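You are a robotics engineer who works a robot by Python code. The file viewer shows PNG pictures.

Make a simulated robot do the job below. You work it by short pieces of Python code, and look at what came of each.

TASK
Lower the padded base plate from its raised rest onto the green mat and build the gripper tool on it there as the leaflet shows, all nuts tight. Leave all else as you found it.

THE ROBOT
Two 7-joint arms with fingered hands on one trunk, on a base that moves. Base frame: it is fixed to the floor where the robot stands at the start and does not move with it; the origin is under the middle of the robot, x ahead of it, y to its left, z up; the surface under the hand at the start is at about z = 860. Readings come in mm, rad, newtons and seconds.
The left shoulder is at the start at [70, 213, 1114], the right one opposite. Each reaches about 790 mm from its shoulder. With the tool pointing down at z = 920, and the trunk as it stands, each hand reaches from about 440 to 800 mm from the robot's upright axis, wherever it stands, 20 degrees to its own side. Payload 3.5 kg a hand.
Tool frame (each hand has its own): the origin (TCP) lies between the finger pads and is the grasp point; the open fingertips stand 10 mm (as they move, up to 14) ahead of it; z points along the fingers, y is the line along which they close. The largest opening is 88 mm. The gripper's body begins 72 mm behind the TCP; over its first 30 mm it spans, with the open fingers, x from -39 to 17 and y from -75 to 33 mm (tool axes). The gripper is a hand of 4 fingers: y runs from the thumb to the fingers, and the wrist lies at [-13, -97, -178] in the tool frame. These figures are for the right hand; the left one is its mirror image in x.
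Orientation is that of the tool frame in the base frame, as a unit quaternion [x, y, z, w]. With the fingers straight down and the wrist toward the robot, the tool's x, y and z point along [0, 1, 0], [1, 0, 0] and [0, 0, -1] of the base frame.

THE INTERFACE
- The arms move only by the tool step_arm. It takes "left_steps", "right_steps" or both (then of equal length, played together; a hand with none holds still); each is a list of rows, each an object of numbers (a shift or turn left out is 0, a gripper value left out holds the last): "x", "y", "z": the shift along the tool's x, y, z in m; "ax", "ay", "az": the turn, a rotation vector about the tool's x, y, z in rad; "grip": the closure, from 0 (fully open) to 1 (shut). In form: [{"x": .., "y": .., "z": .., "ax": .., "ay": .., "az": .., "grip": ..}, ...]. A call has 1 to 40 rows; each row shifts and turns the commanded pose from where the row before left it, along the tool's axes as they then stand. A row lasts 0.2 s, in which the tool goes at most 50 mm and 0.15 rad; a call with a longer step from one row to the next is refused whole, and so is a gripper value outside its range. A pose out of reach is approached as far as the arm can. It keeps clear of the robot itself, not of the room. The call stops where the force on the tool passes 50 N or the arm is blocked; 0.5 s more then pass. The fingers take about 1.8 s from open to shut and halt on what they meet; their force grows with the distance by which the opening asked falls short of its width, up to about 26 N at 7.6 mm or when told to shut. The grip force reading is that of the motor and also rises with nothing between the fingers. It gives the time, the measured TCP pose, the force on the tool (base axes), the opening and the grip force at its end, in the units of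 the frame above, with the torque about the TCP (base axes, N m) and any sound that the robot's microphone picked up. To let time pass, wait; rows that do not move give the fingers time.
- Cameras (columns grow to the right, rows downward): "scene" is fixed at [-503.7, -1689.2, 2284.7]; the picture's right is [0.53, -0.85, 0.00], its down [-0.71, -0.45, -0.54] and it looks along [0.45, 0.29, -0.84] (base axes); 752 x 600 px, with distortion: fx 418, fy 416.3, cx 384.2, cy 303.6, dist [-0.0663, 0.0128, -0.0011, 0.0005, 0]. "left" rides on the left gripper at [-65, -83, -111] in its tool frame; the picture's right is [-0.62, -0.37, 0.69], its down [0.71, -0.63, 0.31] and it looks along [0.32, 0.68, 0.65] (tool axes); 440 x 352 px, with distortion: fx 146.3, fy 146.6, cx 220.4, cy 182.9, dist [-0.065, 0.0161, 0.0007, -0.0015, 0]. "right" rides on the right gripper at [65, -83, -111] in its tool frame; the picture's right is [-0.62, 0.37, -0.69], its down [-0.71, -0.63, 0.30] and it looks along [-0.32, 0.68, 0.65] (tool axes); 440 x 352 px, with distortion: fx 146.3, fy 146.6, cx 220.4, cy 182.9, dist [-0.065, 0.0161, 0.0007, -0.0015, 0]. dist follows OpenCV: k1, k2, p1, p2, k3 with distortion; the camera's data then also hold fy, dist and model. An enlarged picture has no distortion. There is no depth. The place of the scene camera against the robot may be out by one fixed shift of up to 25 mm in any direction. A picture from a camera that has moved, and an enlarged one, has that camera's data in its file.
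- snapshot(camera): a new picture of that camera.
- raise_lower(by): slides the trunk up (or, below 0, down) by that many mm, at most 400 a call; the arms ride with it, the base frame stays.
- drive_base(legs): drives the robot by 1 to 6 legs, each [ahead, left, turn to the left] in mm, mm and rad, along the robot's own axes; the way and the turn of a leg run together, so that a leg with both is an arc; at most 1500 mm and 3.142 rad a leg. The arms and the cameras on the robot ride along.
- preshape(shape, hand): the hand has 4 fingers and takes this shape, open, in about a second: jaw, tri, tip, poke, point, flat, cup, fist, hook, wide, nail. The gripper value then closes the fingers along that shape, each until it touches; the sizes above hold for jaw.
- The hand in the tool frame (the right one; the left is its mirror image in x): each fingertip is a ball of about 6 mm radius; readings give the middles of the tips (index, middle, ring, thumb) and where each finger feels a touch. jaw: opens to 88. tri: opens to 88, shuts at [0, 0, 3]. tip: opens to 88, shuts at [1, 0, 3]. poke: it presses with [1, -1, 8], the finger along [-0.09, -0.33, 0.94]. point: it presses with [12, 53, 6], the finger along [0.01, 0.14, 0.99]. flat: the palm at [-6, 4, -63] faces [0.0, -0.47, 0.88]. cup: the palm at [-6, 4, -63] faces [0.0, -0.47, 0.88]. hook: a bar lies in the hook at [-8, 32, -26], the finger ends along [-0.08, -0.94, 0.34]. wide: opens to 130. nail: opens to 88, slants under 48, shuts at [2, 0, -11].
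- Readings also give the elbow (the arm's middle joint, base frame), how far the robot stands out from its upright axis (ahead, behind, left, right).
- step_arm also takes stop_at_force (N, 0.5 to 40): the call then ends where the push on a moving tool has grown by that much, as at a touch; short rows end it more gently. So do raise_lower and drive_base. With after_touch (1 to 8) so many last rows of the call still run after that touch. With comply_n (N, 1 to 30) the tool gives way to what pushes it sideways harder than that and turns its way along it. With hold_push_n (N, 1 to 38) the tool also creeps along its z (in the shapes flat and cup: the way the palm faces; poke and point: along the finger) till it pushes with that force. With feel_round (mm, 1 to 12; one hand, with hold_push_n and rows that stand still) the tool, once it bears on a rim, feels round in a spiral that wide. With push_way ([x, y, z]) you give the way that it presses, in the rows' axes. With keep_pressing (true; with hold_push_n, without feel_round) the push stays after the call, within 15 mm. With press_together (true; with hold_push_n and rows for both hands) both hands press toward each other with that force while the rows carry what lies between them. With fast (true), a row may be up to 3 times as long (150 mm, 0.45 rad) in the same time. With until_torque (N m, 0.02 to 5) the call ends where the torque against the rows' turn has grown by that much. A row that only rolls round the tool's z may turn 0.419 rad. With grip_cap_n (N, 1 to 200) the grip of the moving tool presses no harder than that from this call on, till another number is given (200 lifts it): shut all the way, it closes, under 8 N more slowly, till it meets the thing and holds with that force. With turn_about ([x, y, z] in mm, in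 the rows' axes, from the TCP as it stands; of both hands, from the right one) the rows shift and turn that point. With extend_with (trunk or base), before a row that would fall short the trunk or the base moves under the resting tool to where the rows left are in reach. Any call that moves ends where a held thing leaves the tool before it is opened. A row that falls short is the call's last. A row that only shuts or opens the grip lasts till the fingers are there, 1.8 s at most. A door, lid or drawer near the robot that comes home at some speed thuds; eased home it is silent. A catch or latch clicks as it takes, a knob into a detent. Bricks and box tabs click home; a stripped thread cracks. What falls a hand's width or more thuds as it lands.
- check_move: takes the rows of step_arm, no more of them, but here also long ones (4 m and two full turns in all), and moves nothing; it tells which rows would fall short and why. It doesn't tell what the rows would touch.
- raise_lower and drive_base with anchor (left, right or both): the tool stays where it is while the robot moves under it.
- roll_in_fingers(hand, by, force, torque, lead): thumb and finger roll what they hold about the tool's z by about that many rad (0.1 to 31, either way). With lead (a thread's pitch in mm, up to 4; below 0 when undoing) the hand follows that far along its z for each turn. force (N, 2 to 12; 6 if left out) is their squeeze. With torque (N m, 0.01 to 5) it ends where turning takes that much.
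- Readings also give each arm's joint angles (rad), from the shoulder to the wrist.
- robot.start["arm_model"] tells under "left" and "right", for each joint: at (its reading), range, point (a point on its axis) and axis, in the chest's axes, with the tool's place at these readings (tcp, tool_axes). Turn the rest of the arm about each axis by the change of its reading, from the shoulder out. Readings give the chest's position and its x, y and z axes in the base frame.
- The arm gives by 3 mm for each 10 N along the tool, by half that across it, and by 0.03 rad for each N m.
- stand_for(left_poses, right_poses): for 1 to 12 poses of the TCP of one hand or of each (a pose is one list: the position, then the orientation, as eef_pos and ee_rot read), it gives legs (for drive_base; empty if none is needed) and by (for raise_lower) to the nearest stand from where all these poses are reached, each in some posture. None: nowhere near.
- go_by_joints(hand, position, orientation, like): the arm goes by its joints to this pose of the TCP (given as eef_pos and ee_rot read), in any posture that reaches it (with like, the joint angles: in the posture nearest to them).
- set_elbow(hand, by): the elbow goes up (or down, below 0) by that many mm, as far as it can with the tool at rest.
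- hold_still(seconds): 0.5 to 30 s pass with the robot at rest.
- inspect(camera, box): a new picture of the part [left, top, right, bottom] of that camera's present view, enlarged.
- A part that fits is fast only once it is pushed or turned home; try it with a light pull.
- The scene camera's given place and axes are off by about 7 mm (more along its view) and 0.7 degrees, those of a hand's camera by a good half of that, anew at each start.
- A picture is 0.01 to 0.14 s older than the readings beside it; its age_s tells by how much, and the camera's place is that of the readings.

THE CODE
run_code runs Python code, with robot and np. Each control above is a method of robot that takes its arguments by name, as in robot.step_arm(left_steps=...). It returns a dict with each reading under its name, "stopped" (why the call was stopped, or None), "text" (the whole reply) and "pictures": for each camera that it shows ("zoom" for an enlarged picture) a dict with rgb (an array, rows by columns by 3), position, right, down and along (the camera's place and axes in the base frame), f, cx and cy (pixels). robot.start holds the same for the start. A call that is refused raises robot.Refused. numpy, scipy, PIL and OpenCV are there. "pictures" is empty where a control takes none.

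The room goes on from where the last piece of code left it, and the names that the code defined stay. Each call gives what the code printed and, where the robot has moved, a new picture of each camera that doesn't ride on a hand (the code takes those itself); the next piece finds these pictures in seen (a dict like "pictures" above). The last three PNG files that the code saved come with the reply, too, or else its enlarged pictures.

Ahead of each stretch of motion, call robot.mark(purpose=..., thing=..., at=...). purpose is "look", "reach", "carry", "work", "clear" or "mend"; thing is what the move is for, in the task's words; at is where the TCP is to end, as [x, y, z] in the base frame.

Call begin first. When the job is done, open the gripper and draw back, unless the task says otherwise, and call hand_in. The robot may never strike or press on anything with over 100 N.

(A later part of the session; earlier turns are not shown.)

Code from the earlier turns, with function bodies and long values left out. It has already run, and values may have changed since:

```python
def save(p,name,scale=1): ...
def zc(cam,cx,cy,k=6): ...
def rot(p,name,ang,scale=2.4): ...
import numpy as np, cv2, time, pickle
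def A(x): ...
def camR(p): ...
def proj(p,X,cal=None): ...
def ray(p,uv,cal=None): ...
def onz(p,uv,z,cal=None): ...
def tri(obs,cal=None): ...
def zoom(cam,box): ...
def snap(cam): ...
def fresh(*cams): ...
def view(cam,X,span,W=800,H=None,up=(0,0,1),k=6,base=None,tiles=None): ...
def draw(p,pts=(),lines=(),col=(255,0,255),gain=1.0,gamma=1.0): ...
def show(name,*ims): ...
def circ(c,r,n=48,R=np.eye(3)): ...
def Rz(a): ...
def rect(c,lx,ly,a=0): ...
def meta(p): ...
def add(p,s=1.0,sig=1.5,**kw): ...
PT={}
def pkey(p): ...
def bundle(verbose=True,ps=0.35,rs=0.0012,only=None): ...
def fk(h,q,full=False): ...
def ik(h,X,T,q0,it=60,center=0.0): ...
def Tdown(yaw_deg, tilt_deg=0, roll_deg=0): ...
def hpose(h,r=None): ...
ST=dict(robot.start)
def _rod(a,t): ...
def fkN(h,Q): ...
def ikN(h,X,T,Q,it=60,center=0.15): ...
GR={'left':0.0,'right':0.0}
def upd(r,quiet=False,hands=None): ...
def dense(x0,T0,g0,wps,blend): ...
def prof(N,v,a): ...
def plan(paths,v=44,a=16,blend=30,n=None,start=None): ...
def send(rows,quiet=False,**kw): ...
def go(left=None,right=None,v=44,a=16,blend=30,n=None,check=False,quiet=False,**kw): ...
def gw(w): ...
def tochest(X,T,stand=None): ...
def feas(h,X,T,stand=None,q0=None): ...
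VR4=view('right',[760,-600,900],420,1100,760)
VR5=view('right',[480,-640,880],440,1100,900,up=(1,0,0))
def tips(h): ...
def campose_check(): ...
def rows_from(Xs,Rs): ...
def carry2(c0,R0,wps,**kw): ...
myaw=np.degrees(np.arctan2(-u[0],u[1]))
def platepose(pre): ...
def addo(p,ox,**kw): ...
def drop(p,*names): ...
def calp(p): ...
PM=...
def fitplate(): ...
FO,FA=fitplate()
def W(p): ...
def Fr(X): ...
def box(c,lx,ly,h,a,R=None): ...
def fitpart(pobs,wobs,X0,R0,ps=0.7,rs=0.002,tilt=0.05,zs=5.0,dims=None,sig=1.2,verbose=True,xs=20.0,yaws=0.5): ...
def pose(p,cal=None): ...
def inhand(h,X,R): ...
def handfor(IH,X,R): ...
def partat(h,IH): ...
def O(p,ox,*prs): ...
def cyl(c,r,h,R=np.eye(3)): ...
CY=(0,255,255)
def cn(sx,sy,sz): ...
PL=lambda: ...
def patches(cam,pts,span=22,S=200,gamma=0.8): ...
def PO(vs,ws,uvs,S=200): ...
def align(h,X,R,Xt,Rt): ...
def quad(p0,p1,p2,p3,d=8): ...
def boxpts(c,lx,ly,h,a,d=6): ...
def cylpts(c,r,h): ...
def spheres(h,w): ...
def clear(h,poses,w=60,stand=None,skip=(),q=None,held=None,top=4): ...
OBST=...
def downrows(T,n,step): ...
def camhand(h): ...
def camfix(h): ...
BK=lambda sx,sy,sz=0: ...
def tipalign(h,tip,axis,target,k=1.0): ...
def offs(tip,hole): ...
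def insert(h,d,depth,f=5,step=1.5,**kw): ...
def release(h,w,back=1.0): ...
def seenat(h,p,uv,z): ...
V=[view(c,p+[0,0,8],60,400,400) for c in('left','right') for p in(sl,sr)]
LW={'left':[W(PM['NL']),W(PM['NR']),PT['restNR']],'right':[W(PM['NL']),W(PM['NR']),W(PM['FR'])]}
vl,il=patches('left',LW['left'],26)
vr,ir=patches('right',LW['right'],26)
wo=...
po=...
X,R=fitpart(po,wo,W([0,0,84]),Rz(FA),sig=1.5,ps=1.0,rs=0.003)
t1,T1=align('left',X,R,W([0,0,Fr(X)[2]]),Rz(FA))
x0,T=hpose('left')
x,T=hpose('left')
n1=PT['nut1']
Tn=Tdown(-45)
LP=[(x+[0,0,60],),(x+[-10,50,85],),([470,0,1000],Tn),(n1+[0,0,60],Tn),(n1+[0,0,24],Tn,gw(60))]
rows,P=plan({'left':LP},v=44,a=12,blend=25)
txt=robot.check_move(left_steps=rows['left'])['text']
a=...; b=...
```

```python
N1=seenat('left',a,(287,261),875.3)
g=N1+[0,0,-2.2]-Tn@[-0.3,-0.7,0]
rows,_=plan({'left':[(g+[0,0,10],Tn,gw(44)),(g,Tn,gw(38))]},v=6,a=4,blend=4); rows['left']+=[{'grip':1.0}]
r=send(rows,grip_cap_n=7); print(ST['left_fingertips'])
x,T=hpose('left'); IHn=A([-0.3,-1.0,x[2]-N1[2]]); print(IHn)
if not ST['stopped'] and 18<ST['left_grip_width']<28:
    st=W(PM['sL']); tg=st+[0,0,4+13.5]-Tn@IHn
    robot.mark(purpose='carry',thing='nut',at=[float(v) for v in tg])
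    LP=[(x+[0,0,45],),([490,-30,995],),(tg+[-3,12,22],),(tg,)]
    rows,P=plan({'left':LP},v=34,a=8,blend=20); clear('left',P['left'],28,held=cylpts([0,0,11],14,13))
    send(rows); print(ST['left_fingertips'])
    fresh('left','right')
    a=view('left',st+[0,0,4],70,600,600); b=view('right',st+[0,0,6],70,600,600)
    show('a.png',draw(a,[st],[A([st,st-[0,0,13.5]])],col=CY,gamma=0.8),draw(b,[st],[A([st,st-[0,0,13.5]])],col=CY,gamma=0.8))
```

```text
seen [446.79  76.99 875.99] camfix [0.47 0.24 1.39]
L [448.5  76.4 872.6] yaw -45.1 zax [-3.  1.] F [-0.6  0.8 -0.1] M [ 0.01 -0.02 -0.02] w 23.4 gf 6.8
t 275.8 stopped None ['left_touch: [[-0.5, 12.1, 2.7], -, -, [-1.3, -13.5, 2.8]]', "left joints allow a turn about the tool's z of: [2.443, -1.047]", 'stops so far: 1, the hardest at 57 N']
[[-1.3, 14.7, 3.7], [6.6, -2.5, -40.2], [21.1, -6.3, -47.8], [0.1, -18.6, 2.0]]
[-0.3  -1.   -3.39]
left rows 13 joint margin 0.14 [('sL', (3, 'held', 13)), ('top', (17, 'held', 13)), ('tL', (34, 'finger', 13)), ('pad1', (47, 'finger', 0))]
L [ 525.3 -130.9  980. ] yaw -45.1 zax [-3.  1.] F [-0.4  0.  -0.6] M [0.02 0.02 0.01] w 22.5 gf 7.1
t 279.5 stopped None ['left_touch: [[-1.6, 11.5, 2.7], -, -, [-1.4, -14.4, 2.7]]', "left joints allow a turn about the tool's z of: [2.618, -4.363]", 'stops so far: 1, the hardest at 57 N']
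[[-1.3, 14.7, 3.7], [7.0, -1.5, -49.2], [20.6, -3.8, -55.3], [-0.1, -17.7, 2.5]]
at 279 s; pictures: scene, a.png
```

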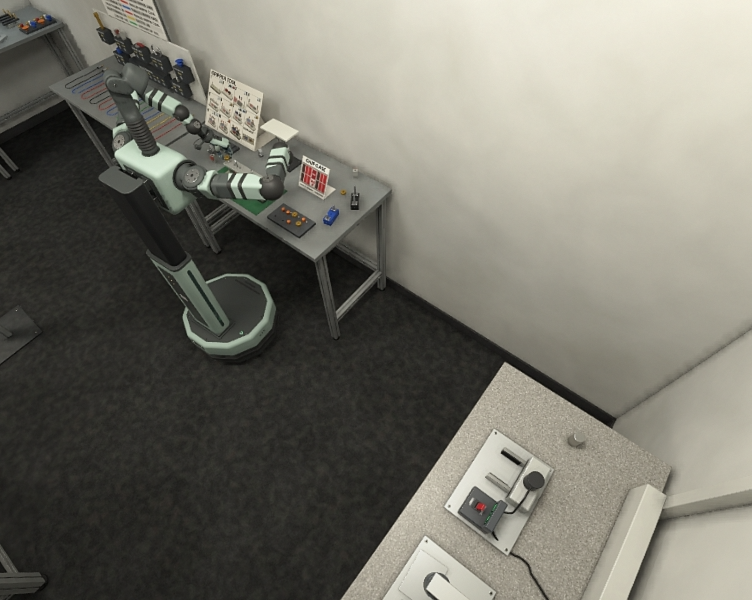

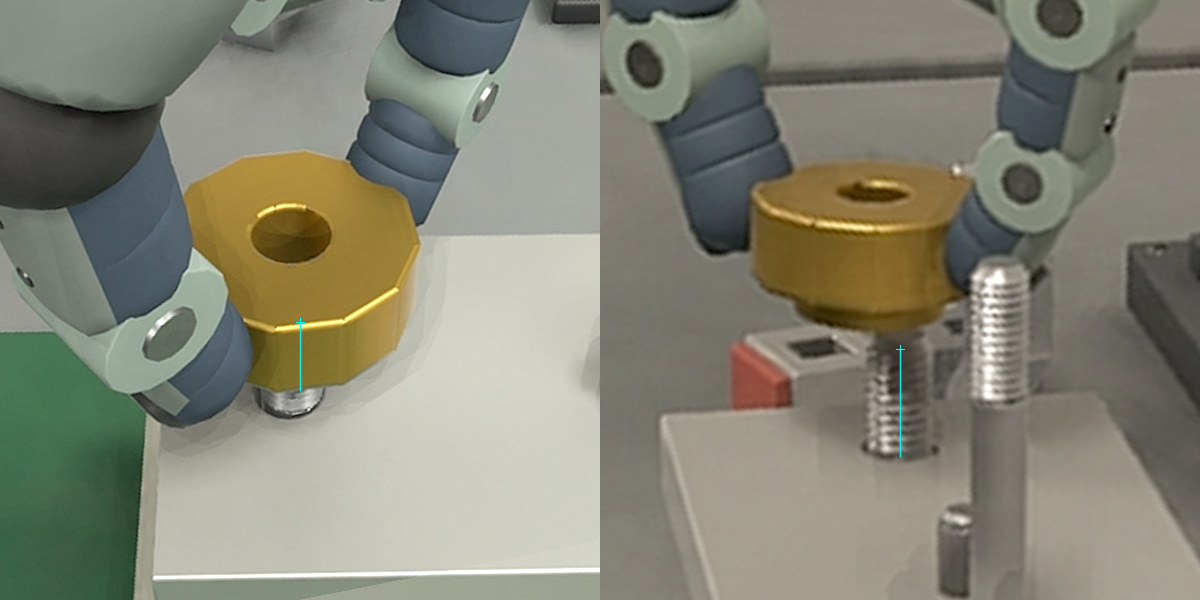

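```python
d=offs([(a,(291,234)),(b,(271.5,190))],[(a,(292,392)),(b,(298.5,450))])
robot.mark(purpose='carry',thing='nut',at=[float(v) for v in hpose('left')[0]+[d[0],d[1],-6]])
r=insert('left',d,9,f=3,step=1.0)
fresh('left','right')
a=view('left',st+[0,0,4],70,600,600); b=view('right',st+[0,0,6],70,600,600)
show('a.png',draw(a,[st],[A([st,st-[0,0,13.5]])],col=CY,gamma=0.8),draw(b,[st],[A([st,st-[0,0,13.5]])],col=CY,gamma=0.8))
```

```text
tip [ -3.37 123.06  92.51] hole [ -0.15 123.03  60.37] miss [0.29 0.29] [0.17 0.17] offset [  3.21  -0.32 -32.15]
L [ 527.2 -131.2  971.5] yaw -45.1 zax [-3.  1.] F [-0.2 -0.2 -0.7] M [ 0.02 -0.03  0.02] w 22.5 gf 6.5
t 282.0 stopped None ['left_touch: [[0.0, 12.1, 2.7], -, -, [-3.0, -14.2, 1.9]]', "left joints allow a turn about the tool's z of: [2.618, -4.363]", 'stops so far: 1, the hardest at 57 N']
sank [-1.9  0.3  8.5]
at 282 s; pictures: scene, a.png
```

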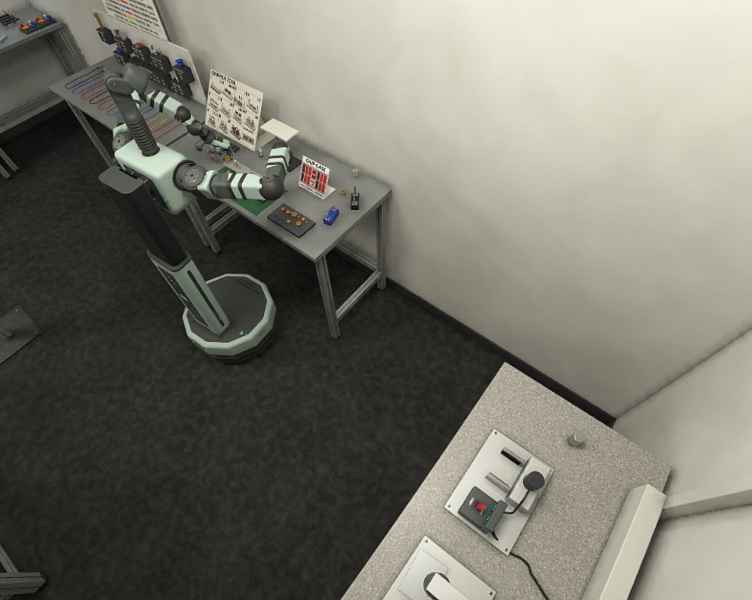

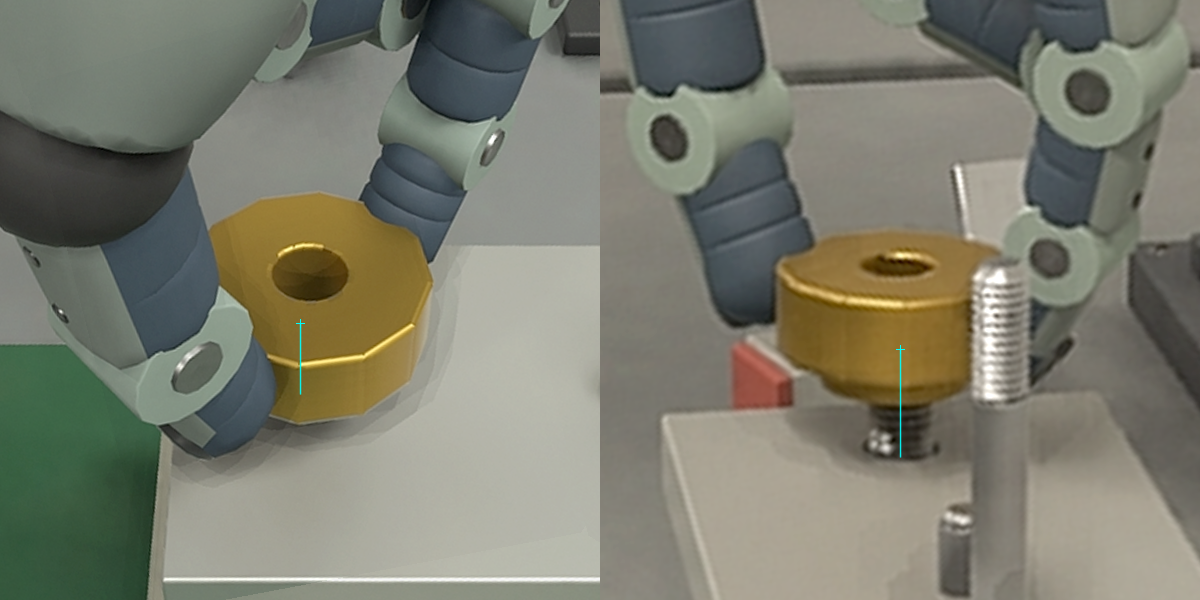

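```python
x0,T=hpose('left')
r=send({'left':downrows(T,8,0.8)},stop_at_force=3); print('sank',x0-hpose('left')[0])
fresh('right'); b=view('right',st+[0,0,0],50,500,500); show('a.png',draw(b,[st],[A([st,st-[0,0,13.5]])],col=CY,gamma=0.8))
```

```text
L [ 527.8 -130.5  968.6] yaw -45.1 zax [-5.  2.] F [0.3 0.8 0.3] M [-0.01 -0.03 -0.03] w 22.2 gf 7.2
t 284.1 stopped stopped in row 8 (left hand): the force on the tool changed by as much as was asked; the commanded pose now lies on the row's line, as far along as the tool got ['left_touch: [[-0.8, 12.0, 3.1], -, -, [-1.0, -14.1, 1.7]]', "left joints allow a turn about the tool's z of: [2.618, -4.363]", 'stops so far: 1, the hardest at 57 N', "stopped in row 8 (left hand): the force on the tool changed by as much as was asked; the commanded pose now lies on the row's line, as far along as the tool got"]
sank [-0.6 -0.7  2.9]
at 284 s; pictures: scene, a.png
```

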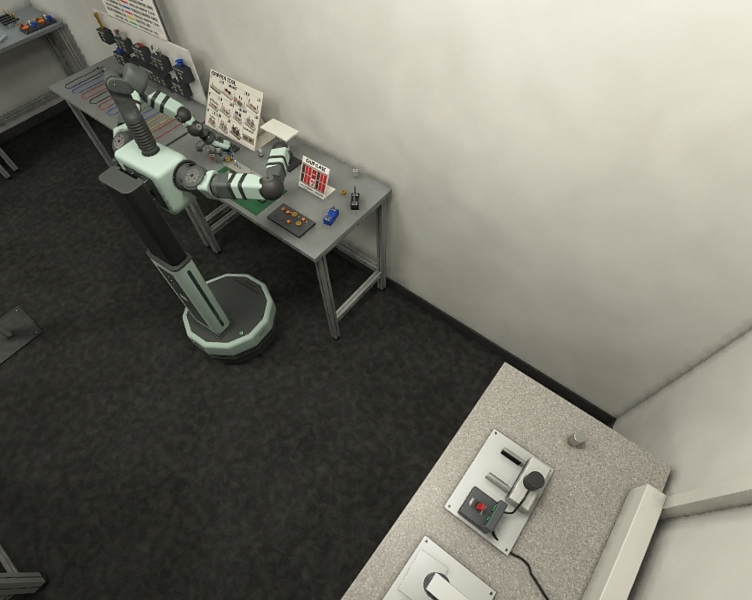

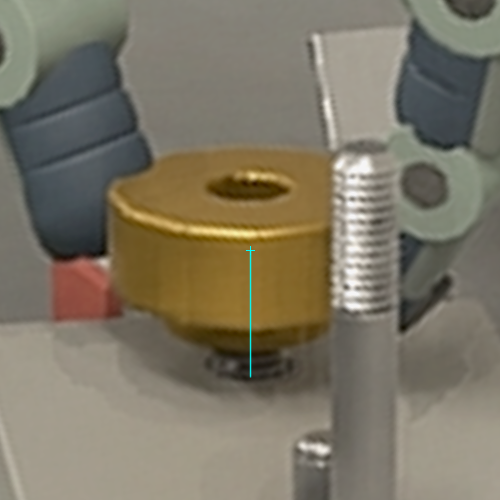

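```python
robot.mark(purpose='work',thing='nut',at=[float(v) for v in hpose('left')[0]+[0,0,-4]])
x0=hpose('left')[0]
r=upd(robot.roll_in_fingers(hand='left',by=12.5,force=6,torque=0.2,lead=1.25),hands=['left']); print('sank',x0-hpose('left')[0], ST['left_fingertips'])
fresh('right'); b=view('right',st+[0,0,0],50,500,500); show('a.png',draw(b,[st],[A([st,st-[0,0,13.5]])],col=CY,gamma=0.8))
```

```text
L [ 528.1 -130.7  965.6] yaw -45.2 zax [-3.  3.] F [ 0.1 -1.1  1.4] M [ 0.02 -0.03 -0.02] w 30.9 gf 0.1
t 327.9 stopped None ['stops so far: 1, the hardest at 57 N', 'fingers rolled: 12.462', 'strokes: 22']
sank [-0.3  0.2  3. ] [[-1.0, 20.1, 3.2], [6.4, -3.2, -44.1], [20.7, -4.8, -50.1], [-0.1, -23.1, 2.6]]
at 328 s; pictures: scene, a.png
```

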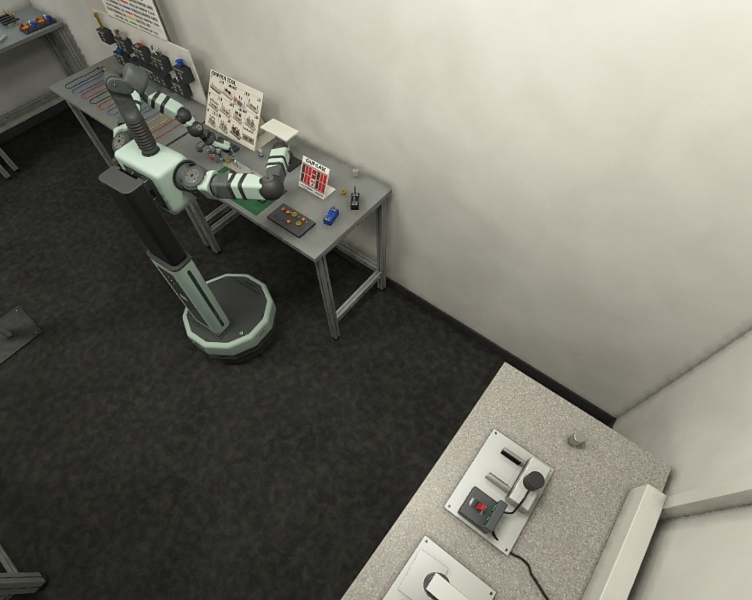

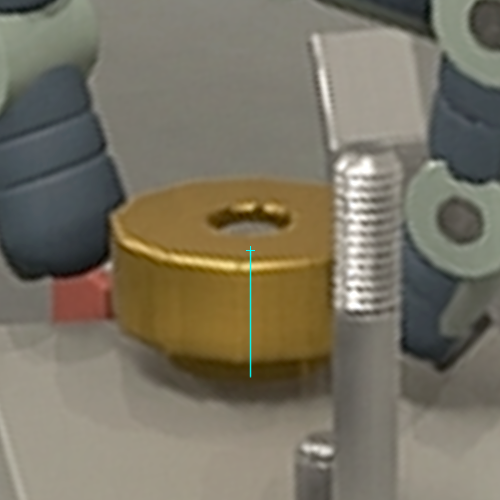

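```python
x0=hpose('left')[0]
r=upd(robot.roll_in_fingers(hand='left',by=12,force=8,torque=0.4,lead=1.25),hands=['left']); print('sank',x0-hpose('left')[0], ST['left_fingertips'])
fresh('right','left'); b=view('right',st+[0,0,0],50,500,500); a=view('left',st+[0,0,0],60,500,500); show('a.png',draw(b,[st],[A([st,st-[0,0,13.5]])],col=CY,gamma=0.8),a)
```

```text
L [ 521.7 -126.6  968.4] yaw -154.6 zax [-2.  1.] F [1.  0.9 0.9] M [ 0.    0.   -0.01] w 31.6 gf 0.0
t 377.8 stopped None ['left_mean force: [-0.35, 1.91, 1.96]', 'left_touch: [-, -, -, [2.4, -18.2, 4.0]]', 'right_mean force: [0.3, -0.06, -0.1]', 'stops so far: 1, the hardest at 57 N', 'fingers rolled: 11.99', 'strokes: 20']
sank [ 6.4 -4.1 -2.8] [[0.0, 20.3, 2.3], [7.6, -2.9, -38.7], [21.2, -6.3, -47.2], [0.2, -23.2, 2.6]]
at 378 s; pictures: scene, a.png
```

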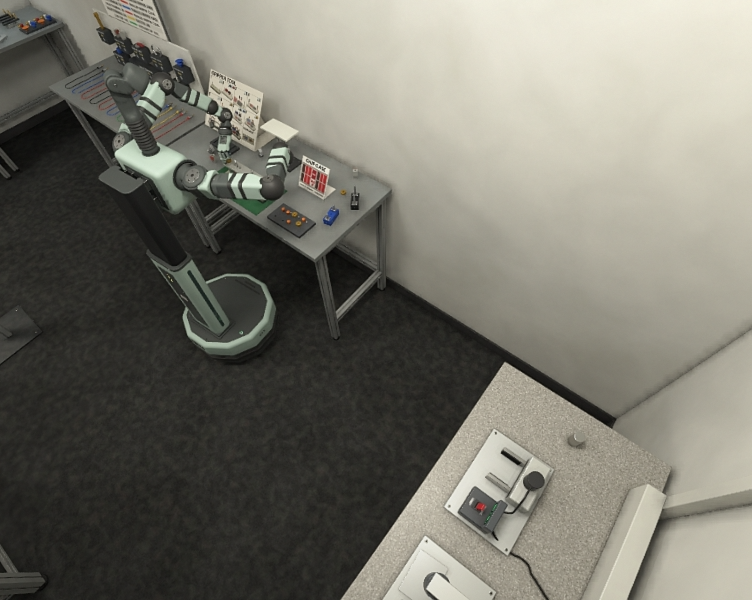

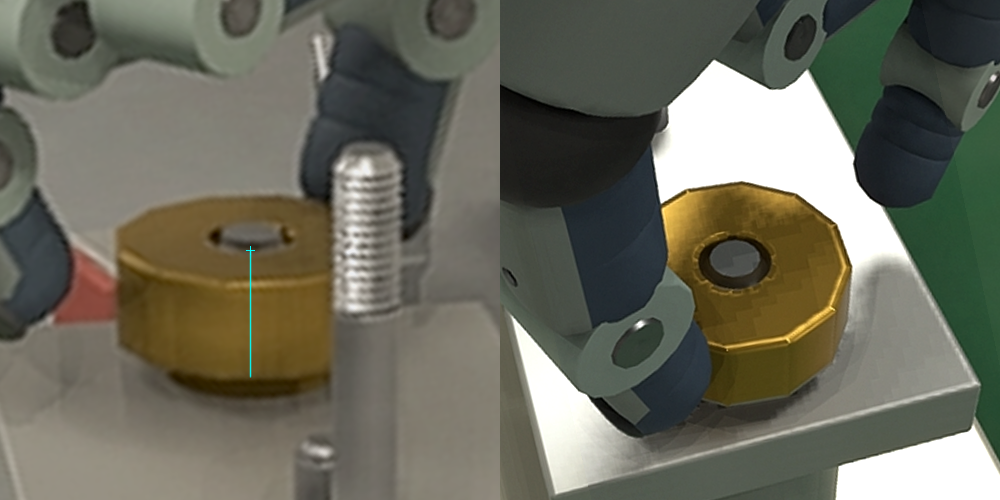

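```python
print([l for l in ST['text'].split('\n') if 'joint ang' in l or 'roll' in l or 'stop' in l or 'heard' in l])
def nutangle(cam,c,rad=13.7):
    """facet angle (mod 30 deg) of a 12-sided nut from a top-down rectified picture"""
    v=view(cam,c,50,500,500); g=np.linspace(-20,20,400); xx,yy=np.meshgrid(-g,-g); P=np.stack([c[0]+yy,c[1]+xx,c[2]+0*xx],-1).reshape(-1,3)
    uv=proj(v,P).astype('f4').reshape(400,400,2); return cv2.remap(v['rgb'],uv[...,0],uv[...,1],cv2.INTER_CUBIC)
nc=W([0,122,74]); im0=nutangle('left',nc)
x,T=hpose('left'); c0=A([527.3,-130.7,0]); Tn=Tdown(-40)
robot.mark(purpose='work',thing='nut',at=[527.3,-130.7,964])
g=A([c0[0],c0[1],963.8])
rows,P=plan({'left':[(g+[0,0,4],T,gw(44)),(g+[0,0,4],Tn,gw(44)),(g,Tn,gw(40))]},v=45,a=10,blend=4); print(robot.check_move(left_steps=rows['left'])['text'][:50]); clear('left',P['left'],44,skip=('sL','top'))
show('a.png',im0)
```

```text
['left_joint angles: [2.142, 0.077, 0.298, 1.578, -0.162, -1.124, -2.388]', 'right_joint angles: [1.925, 1.3, 1.215, 2.014, 0.969, -0.464, -2.115]', 'stops so far: 1, the hardest at 57 N', 'fingers rolled: 11.99']
every row is in reach
left fingertips at the last 
left rows 20 joint margin 0.25 [('tL', (8, 'finger', 6)), ('red', (33, 'finger', 8)), ('black', (102, 'finger', 4)), ('shelf', (105, 'flange', 1))]
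at 378 s; pictures: scene, a.png
```

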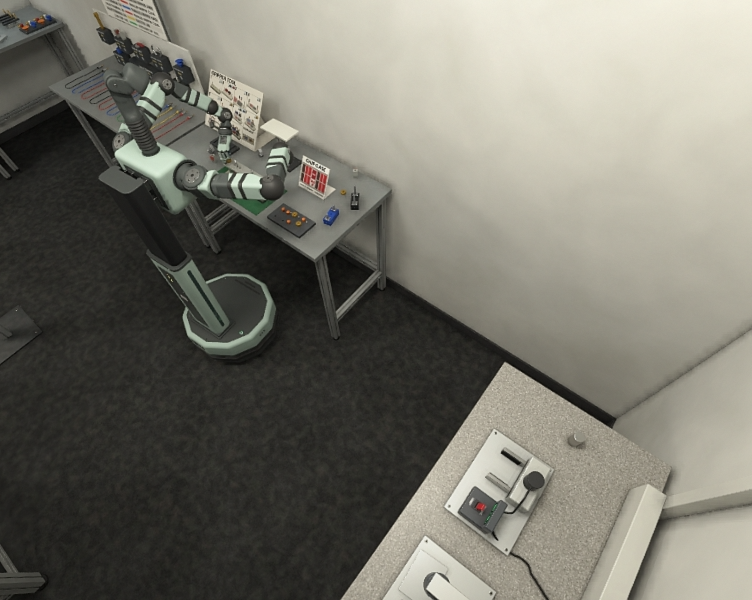

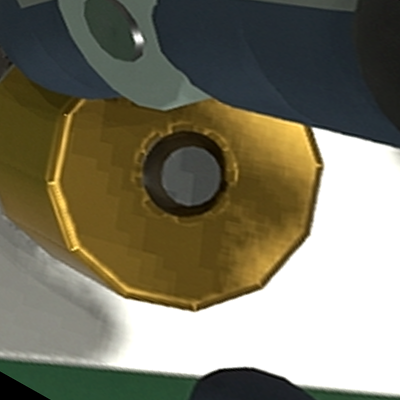

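```python
go(left=[(g+[0,0,4],T,gw(39)),(g+[0,0,4],Tn,gw(39)),(g,Tn,gw(38))],v=45,a=12,blend=4,quiet=True)
r=send({'left':[{'grip':1.0},{},{}]},grip_cap_n=16); print(ST['left_fingertips'])
fresh('left'); im1=nutangle('left',nc)
r=send({'left':[{'az':0.04}]*8},until_torque=0.2); print(ST['left_fingertips'])
fresh('left'); im2=nutangle('left',nc)
show('a.png',im0,im1,im2)
```

```text
L [ 527.1 -131.3  964.9] yaw -39.9 zax [2. 1.] F [-0.8  1.1  0.1] M [ 0.   -0.05  0.02] w 22.7 gf 16.2
t 383.6 stopped None ['left_mean force: [-0.21, 0.44, 0.17]', 'left_touch: [[-1.7, 14.5, 2.8], -, -, [0.2, -12.0, 3.0]]', 'right_mean force: [0.1, 0.15, 0.12]', "left joints allow a turn about the tool's z of: [2.793, -4.363]", 'stops so far: 1, the hardest at 57 N']
[[-1.4, 16.1, 3.6], [7.2, -2.9, -44.5], [21.1, -6.5, -51.4], [-1.3, -15.8, 1.8]]
L [ 524.4 -132.5  961.9] yaw -58.2 zax [2. 1.] F [-3.3  0.1 -0.1] M [-0.03 -0.01  0.09] w 21.4 gf 15.2
t 386.0 stopped None ['left_touch: [[0.2, 11.9, 3.2], -, -, [-0.2, -11.9, 2.9]]', "left joints allow a turn about the tool's z of: [2.443, -4.538]", 'stops so far: 1, the hardest at 57 N']
[[-1.0, 14.6, 3.6], [7.1, -2.2, -49.3], [21.7, -2.8, -55.3], [-2.0, -15.9, 2.4]]
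at 386 s; pictures: scene, a.png
```

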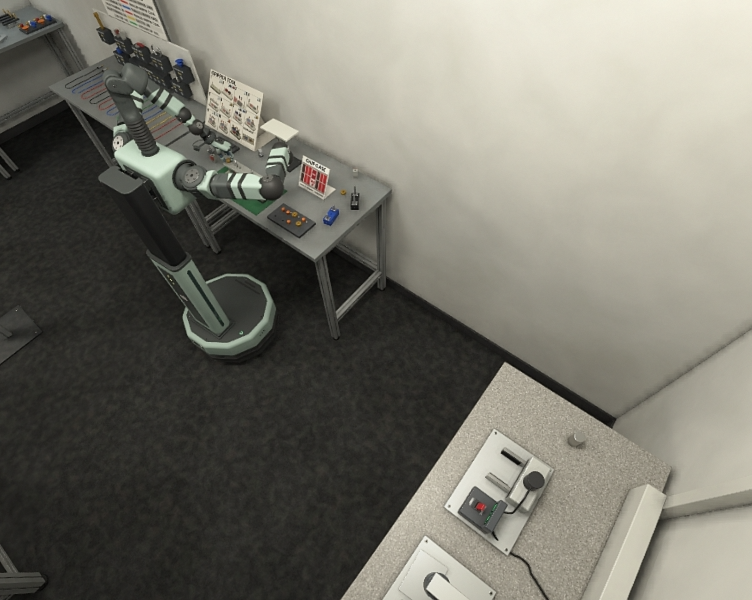

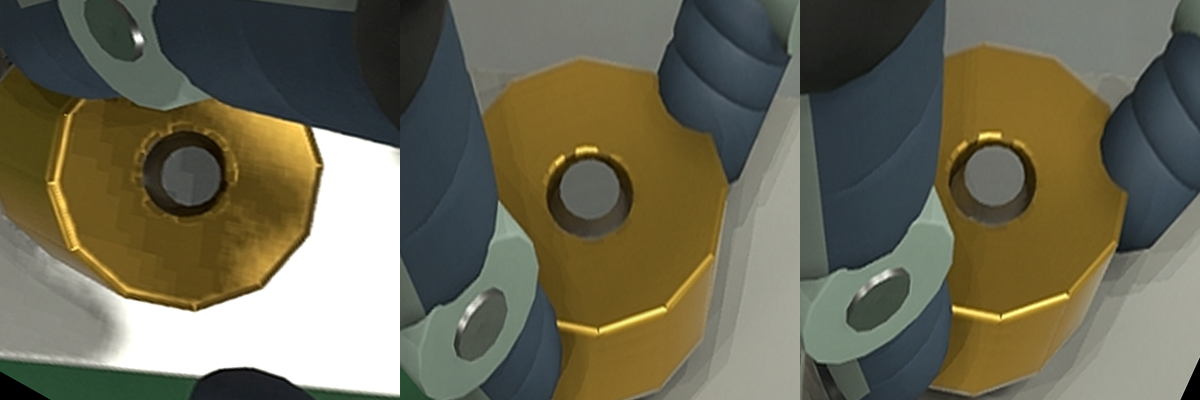

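```python
r=send({'left':[{'grip':1.0},{}]},grip_cap_n=26,quiet=True)
r=send({'left':[{'az':0.1}]*4},until_torque=0.3); print(ST['left_fingertips'])
fresh('left'); im3=nutangle('left',nc)
show('a.png',im2,im3)
```

```text
L [ 523.1 -131.3  962.6] yaw -80.9 zax [ 0. -4.] F [-5.7 -1.4  0.2] M [-0.01 -0.02  0.19] w 17.7 gf 25.9
t 388.0 stopped None ['left_touch: [[-0.1, 11.8, 2.2], -, -, [-4.0, -11.0, 2.2]]', "left joints allow a turn about the tool's z of: [2.094, -5.061]", 'stops so far: 1, the hardest at 57 N']
[[0.7, 14.5, 1.9], [7.1, -2.2, -49.3], [21.7, -2.8, -55.3], [-6.5, -13.5, 2.3]]
at 388 s; pictures: scene, a.png
```

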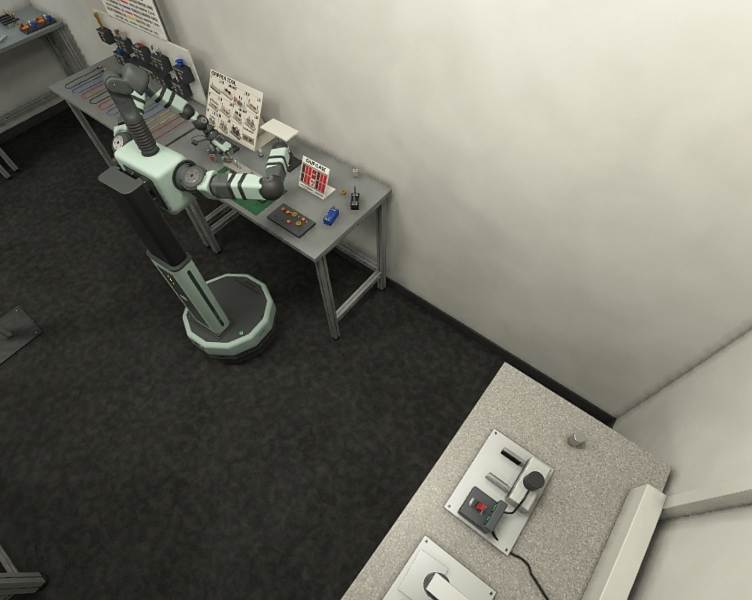

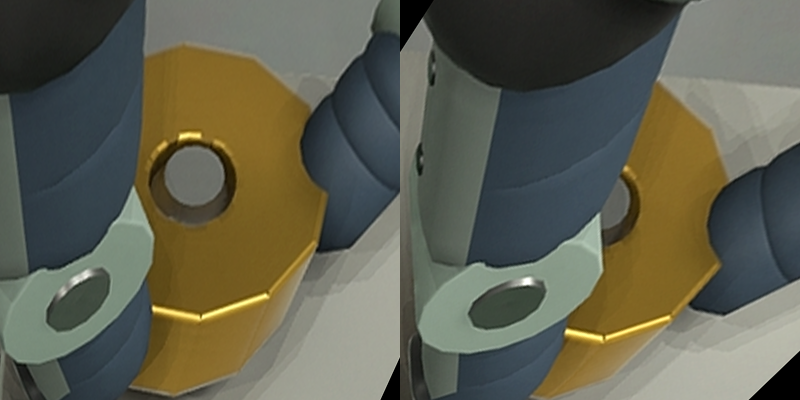

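```python
release('left',38,0.0)
Tn=Tdown(-10); g=A([527.0,-130.9,964.5])
go(left=[(g+[0,0,1],Tn,gw(42))],v=45,a=14,quiet=True)
upd(robot.preshape(shape='tri',hand='left'),True); GR['left']=0.0
r=send({'left':[{'grip':1.0},{},{}]},grip_cap_n=26); print(ST['left_fingertips'])
fresh('left'); im4=nutangle('left',nc)
r=send({'left':[{'az':0.1}]*6},until_torque=0.45); print(ST['left_fingertips'])
fresh('left'); im5=nutangle('left',nc)
show('a.png',im4,im5)
```

```text
released left 37.9 None [0.1, 0.4, 0.2]
L [ 530.3 -131.8  969. ] yaw -10.2 zax [5. 4.] F [-0.1 -0.6  4.9] M [-0.06 -0.07  0.07] w 21.6 gf 22.7
t 397.6 stopped None ['left_mean force: [0.33, -0.09, 0.38]', 'left_touch: [[-6.0, 16.3, 6.9], [6.8, 19.9, 7.2], -, [2.9, -5.6, 6.7]]', 'right_mean force: [-0.05, 0.06, 0.03]', "left joints allow a turn about the tool's z of: [3.316, -3.84]", 'stops so far: 1, the hardest at 57 N']
[[-6.9, 17.2, 2.0], [8.2, 22.1, 3.0], [21.6, -5.1, -51.1], [-0.2, -6.1, 0.6]]
L [ 535.1 -126.   969.4] yaw -43.6 zax [13. -1.] F [4.3 7.5 9.4] M [-0.02 -0.03  0.35] w 18.2 gf 25.8
t 399.6 stopped None ['left_touch: [[-5.9, 16.9, 6.7], [6.0, 16.1, 9.1], -, [-6.2, -7.5, 8.2]]', "left joints allow a turn about the tool's z of: [2.618, -4.363]", 'stops so far: 1, the hardest at 57 N']
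[[-7.2, 15.9, 2.1], [9.1, 19.1, 3.0], [21.3, -3.7, -54.1], [-8.3, -5.3, 1.2]]
at 400 s; pictures: scene, a.png
```

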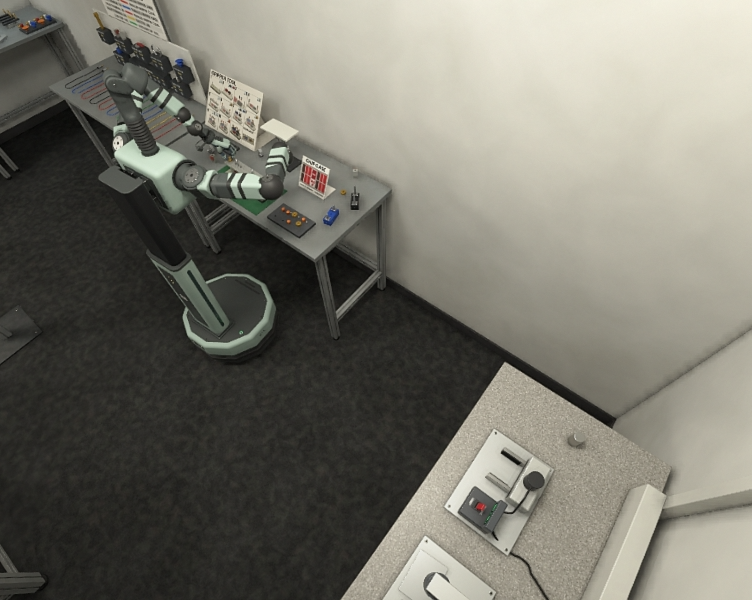

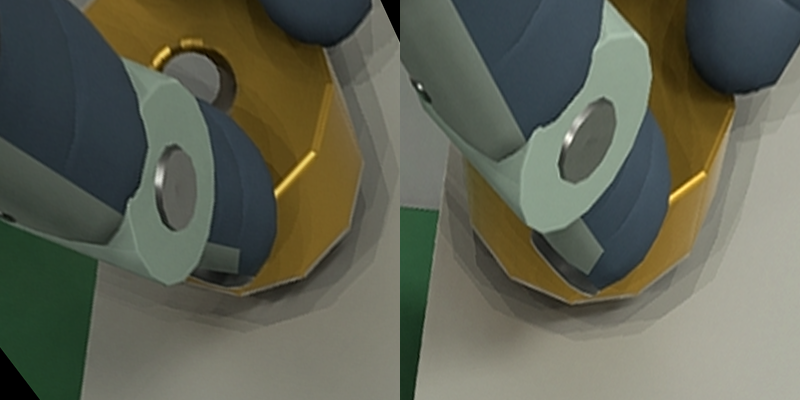

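```python
robot.mark(purpose='clear',thing='nut',at=[560,-20,1030])
release('left',46,1.5)
x,T=hpose('left')
go(left=[(x+[0,0,35],),([560,-20,1035],Tdown(-78),gw(20))],v=36,a=12,blend=15)
fresh()
a=view('left',W([0,40,50]),210,800,800); b=view('right',W([0,-50,50]),190,700,800)
show('a.png',draw(a,PL(),col=CY,gamma=0.8),draw(b,PL(),col=CY,gamma=0.8))
s=view('scene',W([0,0,30]),460,800,600); show('b.png',draw(s,PL(),col=CY))
```

```text
released left 45.5 None [-0.7, -0.4, 0.3]
L [ 560.4  -22.6 1033.4] yaw -78.3 zax [-0.  2.] F [-0.6  0.  -0.7] M [ 0.01  0.   -0.01] w 20.0 gf 0.0
t 403.6 stopped None ["left joints allow a turn about the tool's z of: [2.269, -5.236]", 'stops so far: 1, the hardest at 57 N']
at 404 s; pictures: scene, a.png, b.png
```

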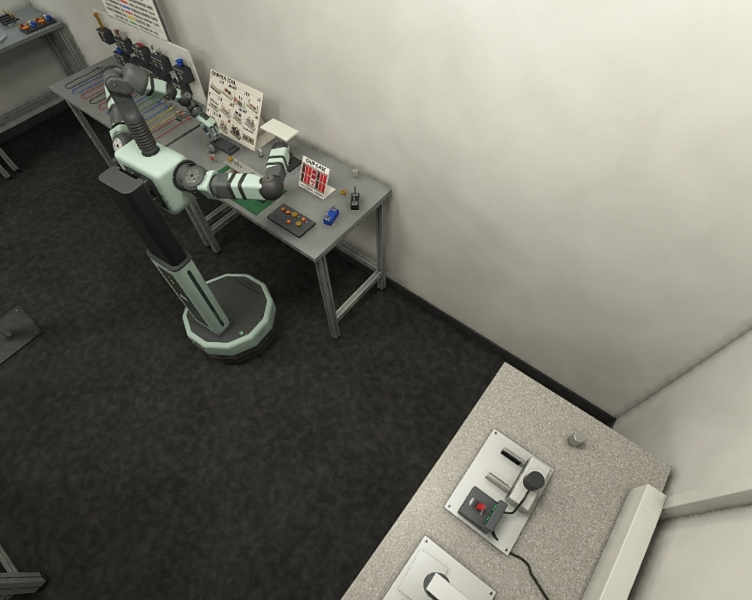

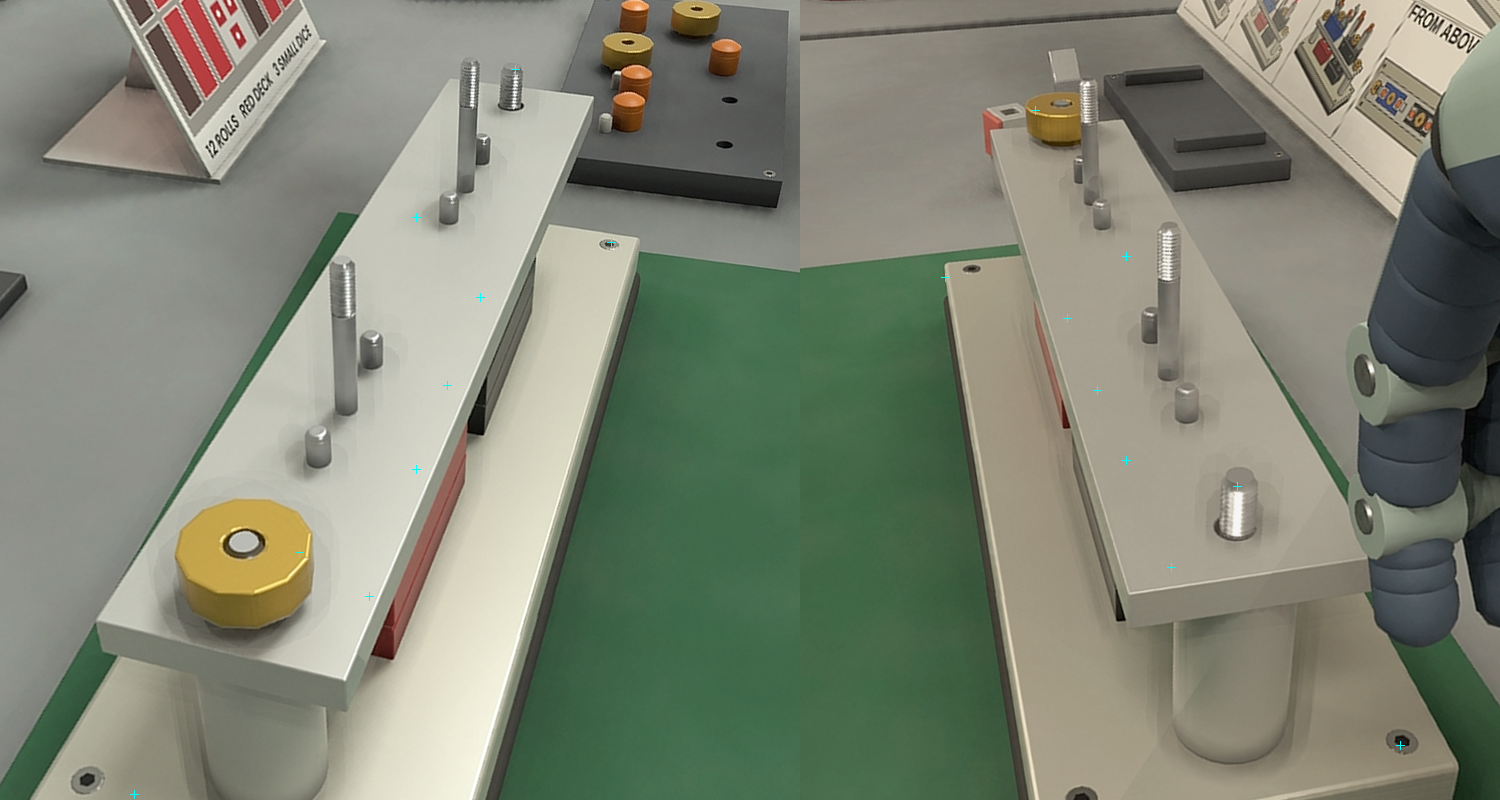

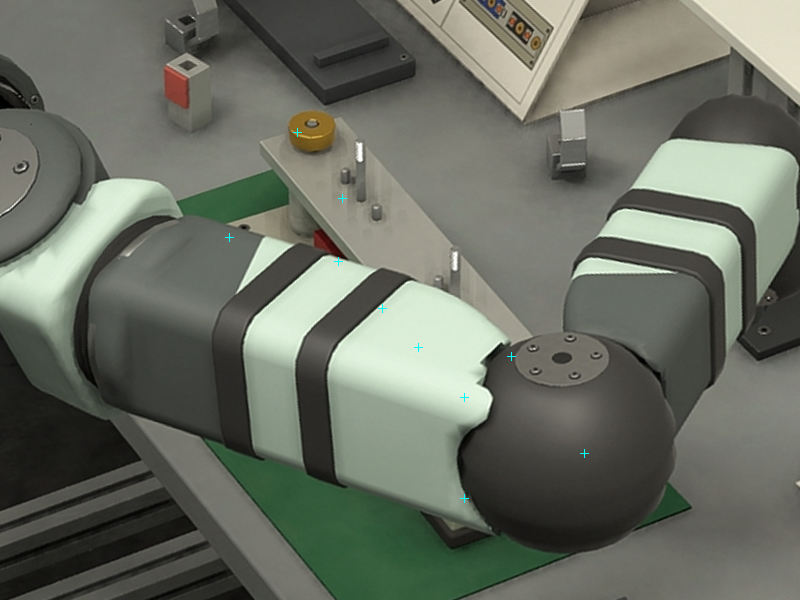

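```python
PM.update(tL=(0,58.5,100.5),tR=(0,-58.5,100.5),q1=(0,78.5,68.5),q2=(0,38.5,68.5),q3=(0,-38.5,68.5),q4=(0,-78.5,68.5))
po=O(a,0,(PM['FL'],(87,779)),(PM['NR'],(609,244)),((0,122,74),(244,541)),((0,-122,74),(511,68)),(PM['tL'],(342,261)),(PM['tR'],(470,62)))+O(b,800,(PM['NL'],(971,269)),(PM['FR'],(1402,741)),(PM['NR'],(1081,797)),((0,122,74),(1060,102)),((0,-122,74),(1240,477)),(PM['tL'],(1088,82)),(PM['tR'],(1169,226)))+O(s,0,((0,122,74),(312,123)))
wo=O(a,0,(PT['trayS2'],(769,174)),(PT['nut3'],(628,43)),(PT['nut2'],(696,11)),(PT['matFR'],(338,212)))+O(b,800,(PT['pad1'],(1011,111)))+O(s,0,(PT['pad1'],(188,65)),(PT['matFR'],(691,507)))
X,R=fitpart(po,wo,FO,Rz(FA),tilt=0.001,zs=0.5,sig=1.5,ps=1.0)
FO=X.copy(); FA=np.arctan2(R[1,0],R[0,0]); print(FO,np.degrees(FA))
Rm=Rz(np.radians(myaw)); mc=(PT['matFL']+PT['matFR'])/2-Rm[:,0]*105
print('pad corners in mat frame (half size 105 x 200)',[((W([sx*50,sy*149,0])-mc)@Rm)[:2].round(0).tolist() for sx in(1,-1) for sy in(1,-1)])
im6=nutangle('left',W([0,122,74])); show('a.png',im1,im6)
for k in('tL','tR','q1','q2'): 
    pass
print([Fr(tri(o)[0]) for o in ([(a,(342,261)),(b,(288,82))],[(a,(470,62)),(b,(369,226))],[(a,(371,336)),(b,(301,202))],[(a,(482,136)),(b,(386,387))],[(a,(511,68)),(b,(440,477))])])
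```

```text
part [ 521.57 -250.91  891.83] yaw -7.4 tilt(mrad) [-0. -0.] sd [0.38 0.57 0.35] [1. 1. 2.] dims []
 px [0.1 1.  1.5 2.9 4.5 1.8 1.8 1.  1.5 1.2 4.  2.1 7.2 0.4 0.4 1.  1.3 1.2 0.3 0.1 0.2]
 camshift [('left', [-0.1, 0.0, -1.3]), ('right', [0.4, 0.4, -1.1]), ('scene', [-0.1, 0.0, -0.0])]
[ 521.57 -250.91  891.83] -7.440378094575179
pad corners in mat frame (half size 105 x 200) [[82.0, 128.0], [70.0, -170.0], [-18.0, 132.0], [-30.0, -166.0]]
[array([  0.13,  58.02, 101.37]), array([ -0.31, -57.24, 101.69]), array([-0.02, 38.7 , 67.69]), array([ -0.46, -77.74,  68.15]), array([   0.19, -122.04,   72.91])]
at 404 s; pictures: a.png
```

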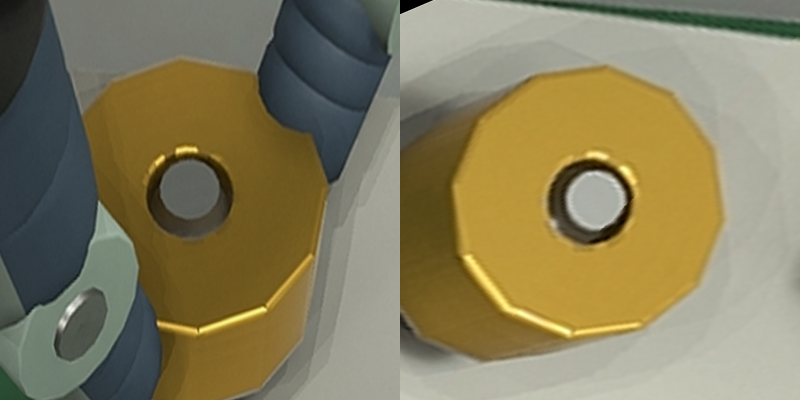

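```python
def asm():
    OBST['sL']=np.concatenate([cylpts(W([0,122,74]),14,74)]); OBST['sR']=np.concatenate([cylpts(W([0,-122,74]),14,74)])
    OBST['top']=boxpts(W([0,0,60]),54,276,10,FA); OBST['tL']=cylpts(W([0,58,101.5]),4,40); OBST['tR']=cylpts(W([0,-58,101.5]),4,40)
    for k in('red','black','fits'): OBST.pop(k,None)
asm(); PM['tL']=(0,57.7,101.5); PM['tR']=(0,-57.7,101.5)
n3=PT['nut3']; Tn=Tdown(45)
robot.mark(purpose='reach',thing='nut',at=[float(v) for v in n3+[0,0,-2]])
RP=[(n3+[8,25,70],Tdown(52)),(n3+[0,0,24],Tn,gw(70))]
rows,P=plan({'right':RP},v=36,a=12,blend=20); txt=robot.check_move(right_steps=rows['right'])['text']; print(txt[:40]); clear('right',P['right'],70)
if txt.startswith('every row'):
    send(rows)
    upd(robot.preshape(shape='tip',hand='right'),True); GR['right']=0.0; print(ST['right_fingertips'],ST['right_joint angles'])
    fresh('right')
    a=view('right',n3+[0,0,-5],100,560,560)
    show('a.png',draw(a,[n3],cyl(n3,13.7,10),col=CY,gamma=0.8))
```

```text
every row is in reach
right fingertips a
right rows 9 joint margin 0.43 [('sR', (56, 'finger', 0)), ('top', (63, 'finger', 0)), ('blue', (113, 'body', 9)), ('tR', (115, 'finger', 0))]
R [ 461.1 -589.8  913.3] yaw 45.2 zax [ 2. -1.] F [0.1 0.7 0.6] M [ 0.02  0.03 -0.01] w 70.4 gf 0.0
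t 406.0 stopped None ["right joints allow a turn about the tool's z of: [1.047, -1.047]", 'stops so far: 1, the hardest at 57 N']
[[0.5, 48.3, 2.1], [-7.7, -3.7, -37.6], [-20.8, -6.0, -47.4], [-0.1, -49.8, 0.9]] [1.831, 1.723, 1.038, 2.054, 0.764, -0.136, -2.039]
at 411 s; pictures: scene, a.png
```

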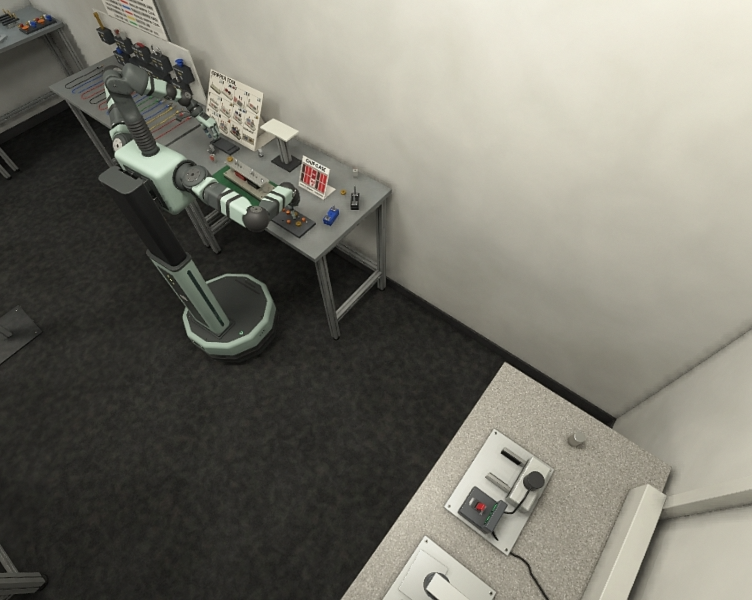

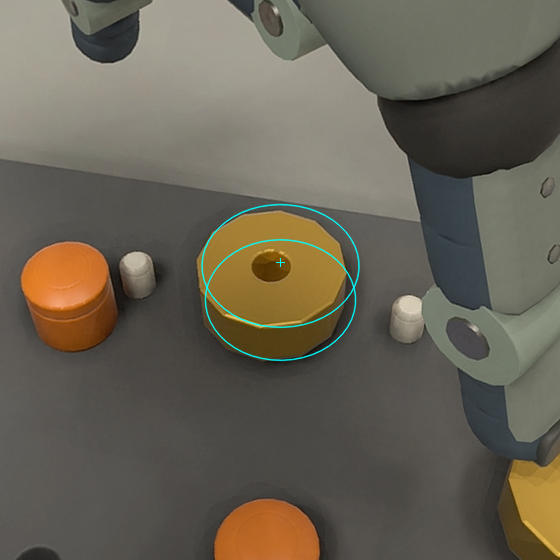

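```python
def dia(p,uv1,uv2,X):
    t_,d1=ray(p,uv1); _,d2=ray(p,uv2); return np.linalg.norm(d1-d2)*np.linalg.norm(A(X)-t_)
print('nut3',dia(a,(252,265),(291,265),n3),'nut4',dia(VR4,(771,493),(794,493),PT['nut4']),'nut2',dia(VR5,(549,593),(567,593),PT['nut2']))
n4=PT['nut4']; x,T=hpose('right'); T4=Tdown(-5); OBST.pop('nut4')
RP=[(x+[0,0,45],None,gw(60)),([560,-640,1000],Tdown(15),gw(46)),([670,-695,1000],T4),(n4+[0,0,75],T4),(n4+[0,0,22],T4,gw(44))]
rows,P=plan({'right':RP+[(n4+[0,0,-2],)]},v=40,a=12,blend=25); txt=robot.check_move(right_steps=rows['right'])['text']; print(txt[:40]); clear('right',P['right'],44)
```

```text
nut3 6.807609045131732 nut4 8.74829531184408 nut2 7.033392111029882
every row is in reach
right fingertips a
right rows 16 joint margin 0.44 [('blackbody', (14, 'body', 16)), ('card', (29, 'thenar', 14)), ('blue', (64, 'flange', 16)), ('pad2', (70, 'finger', 16))]
at 413 s; pictures: scene
```

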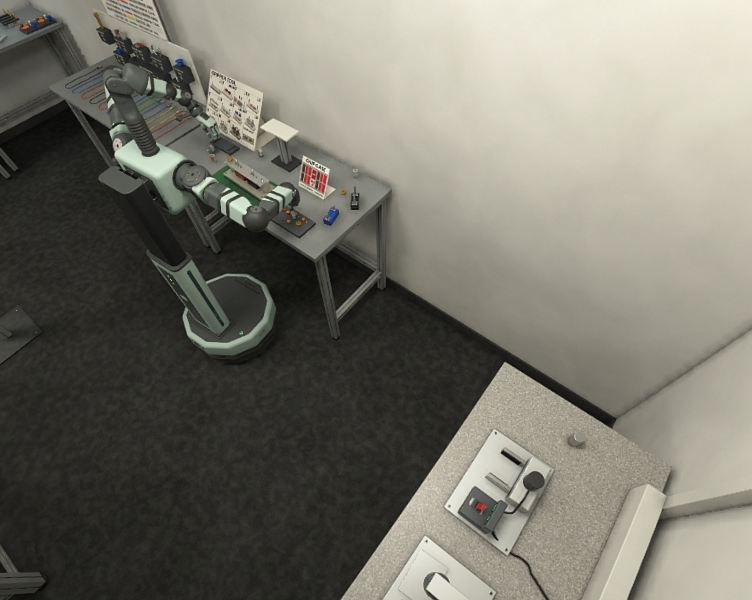

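```python
robot.mark(purpose='reach',thing='nut',at=[float(v) for v in n4+[0,0,-2]])
go(right=RP,v=40,a=12,blend=25)
fresh('right'); a=view('right',n4+[0,0,-5],80,480,480)
show('a.png',draw(a,[n4],cyl(n4,13.7,10),col=CY,gamma=0.8))
```

```text
R [ 716.6 -684.2  898.5] yaw -4.8 zax [ 1. -1.] F [-0.1  0.2  0.4] M [-0.02 -0.02  0.02] w 43.7 gf 0.1
t 416.6 stopped None ["right joints allow a turn about the tool's z of: [1.222, -0.698]", 'stops so far: 1, the hardest at 57 N']
at 417 s; pictures: scene, a.png
```

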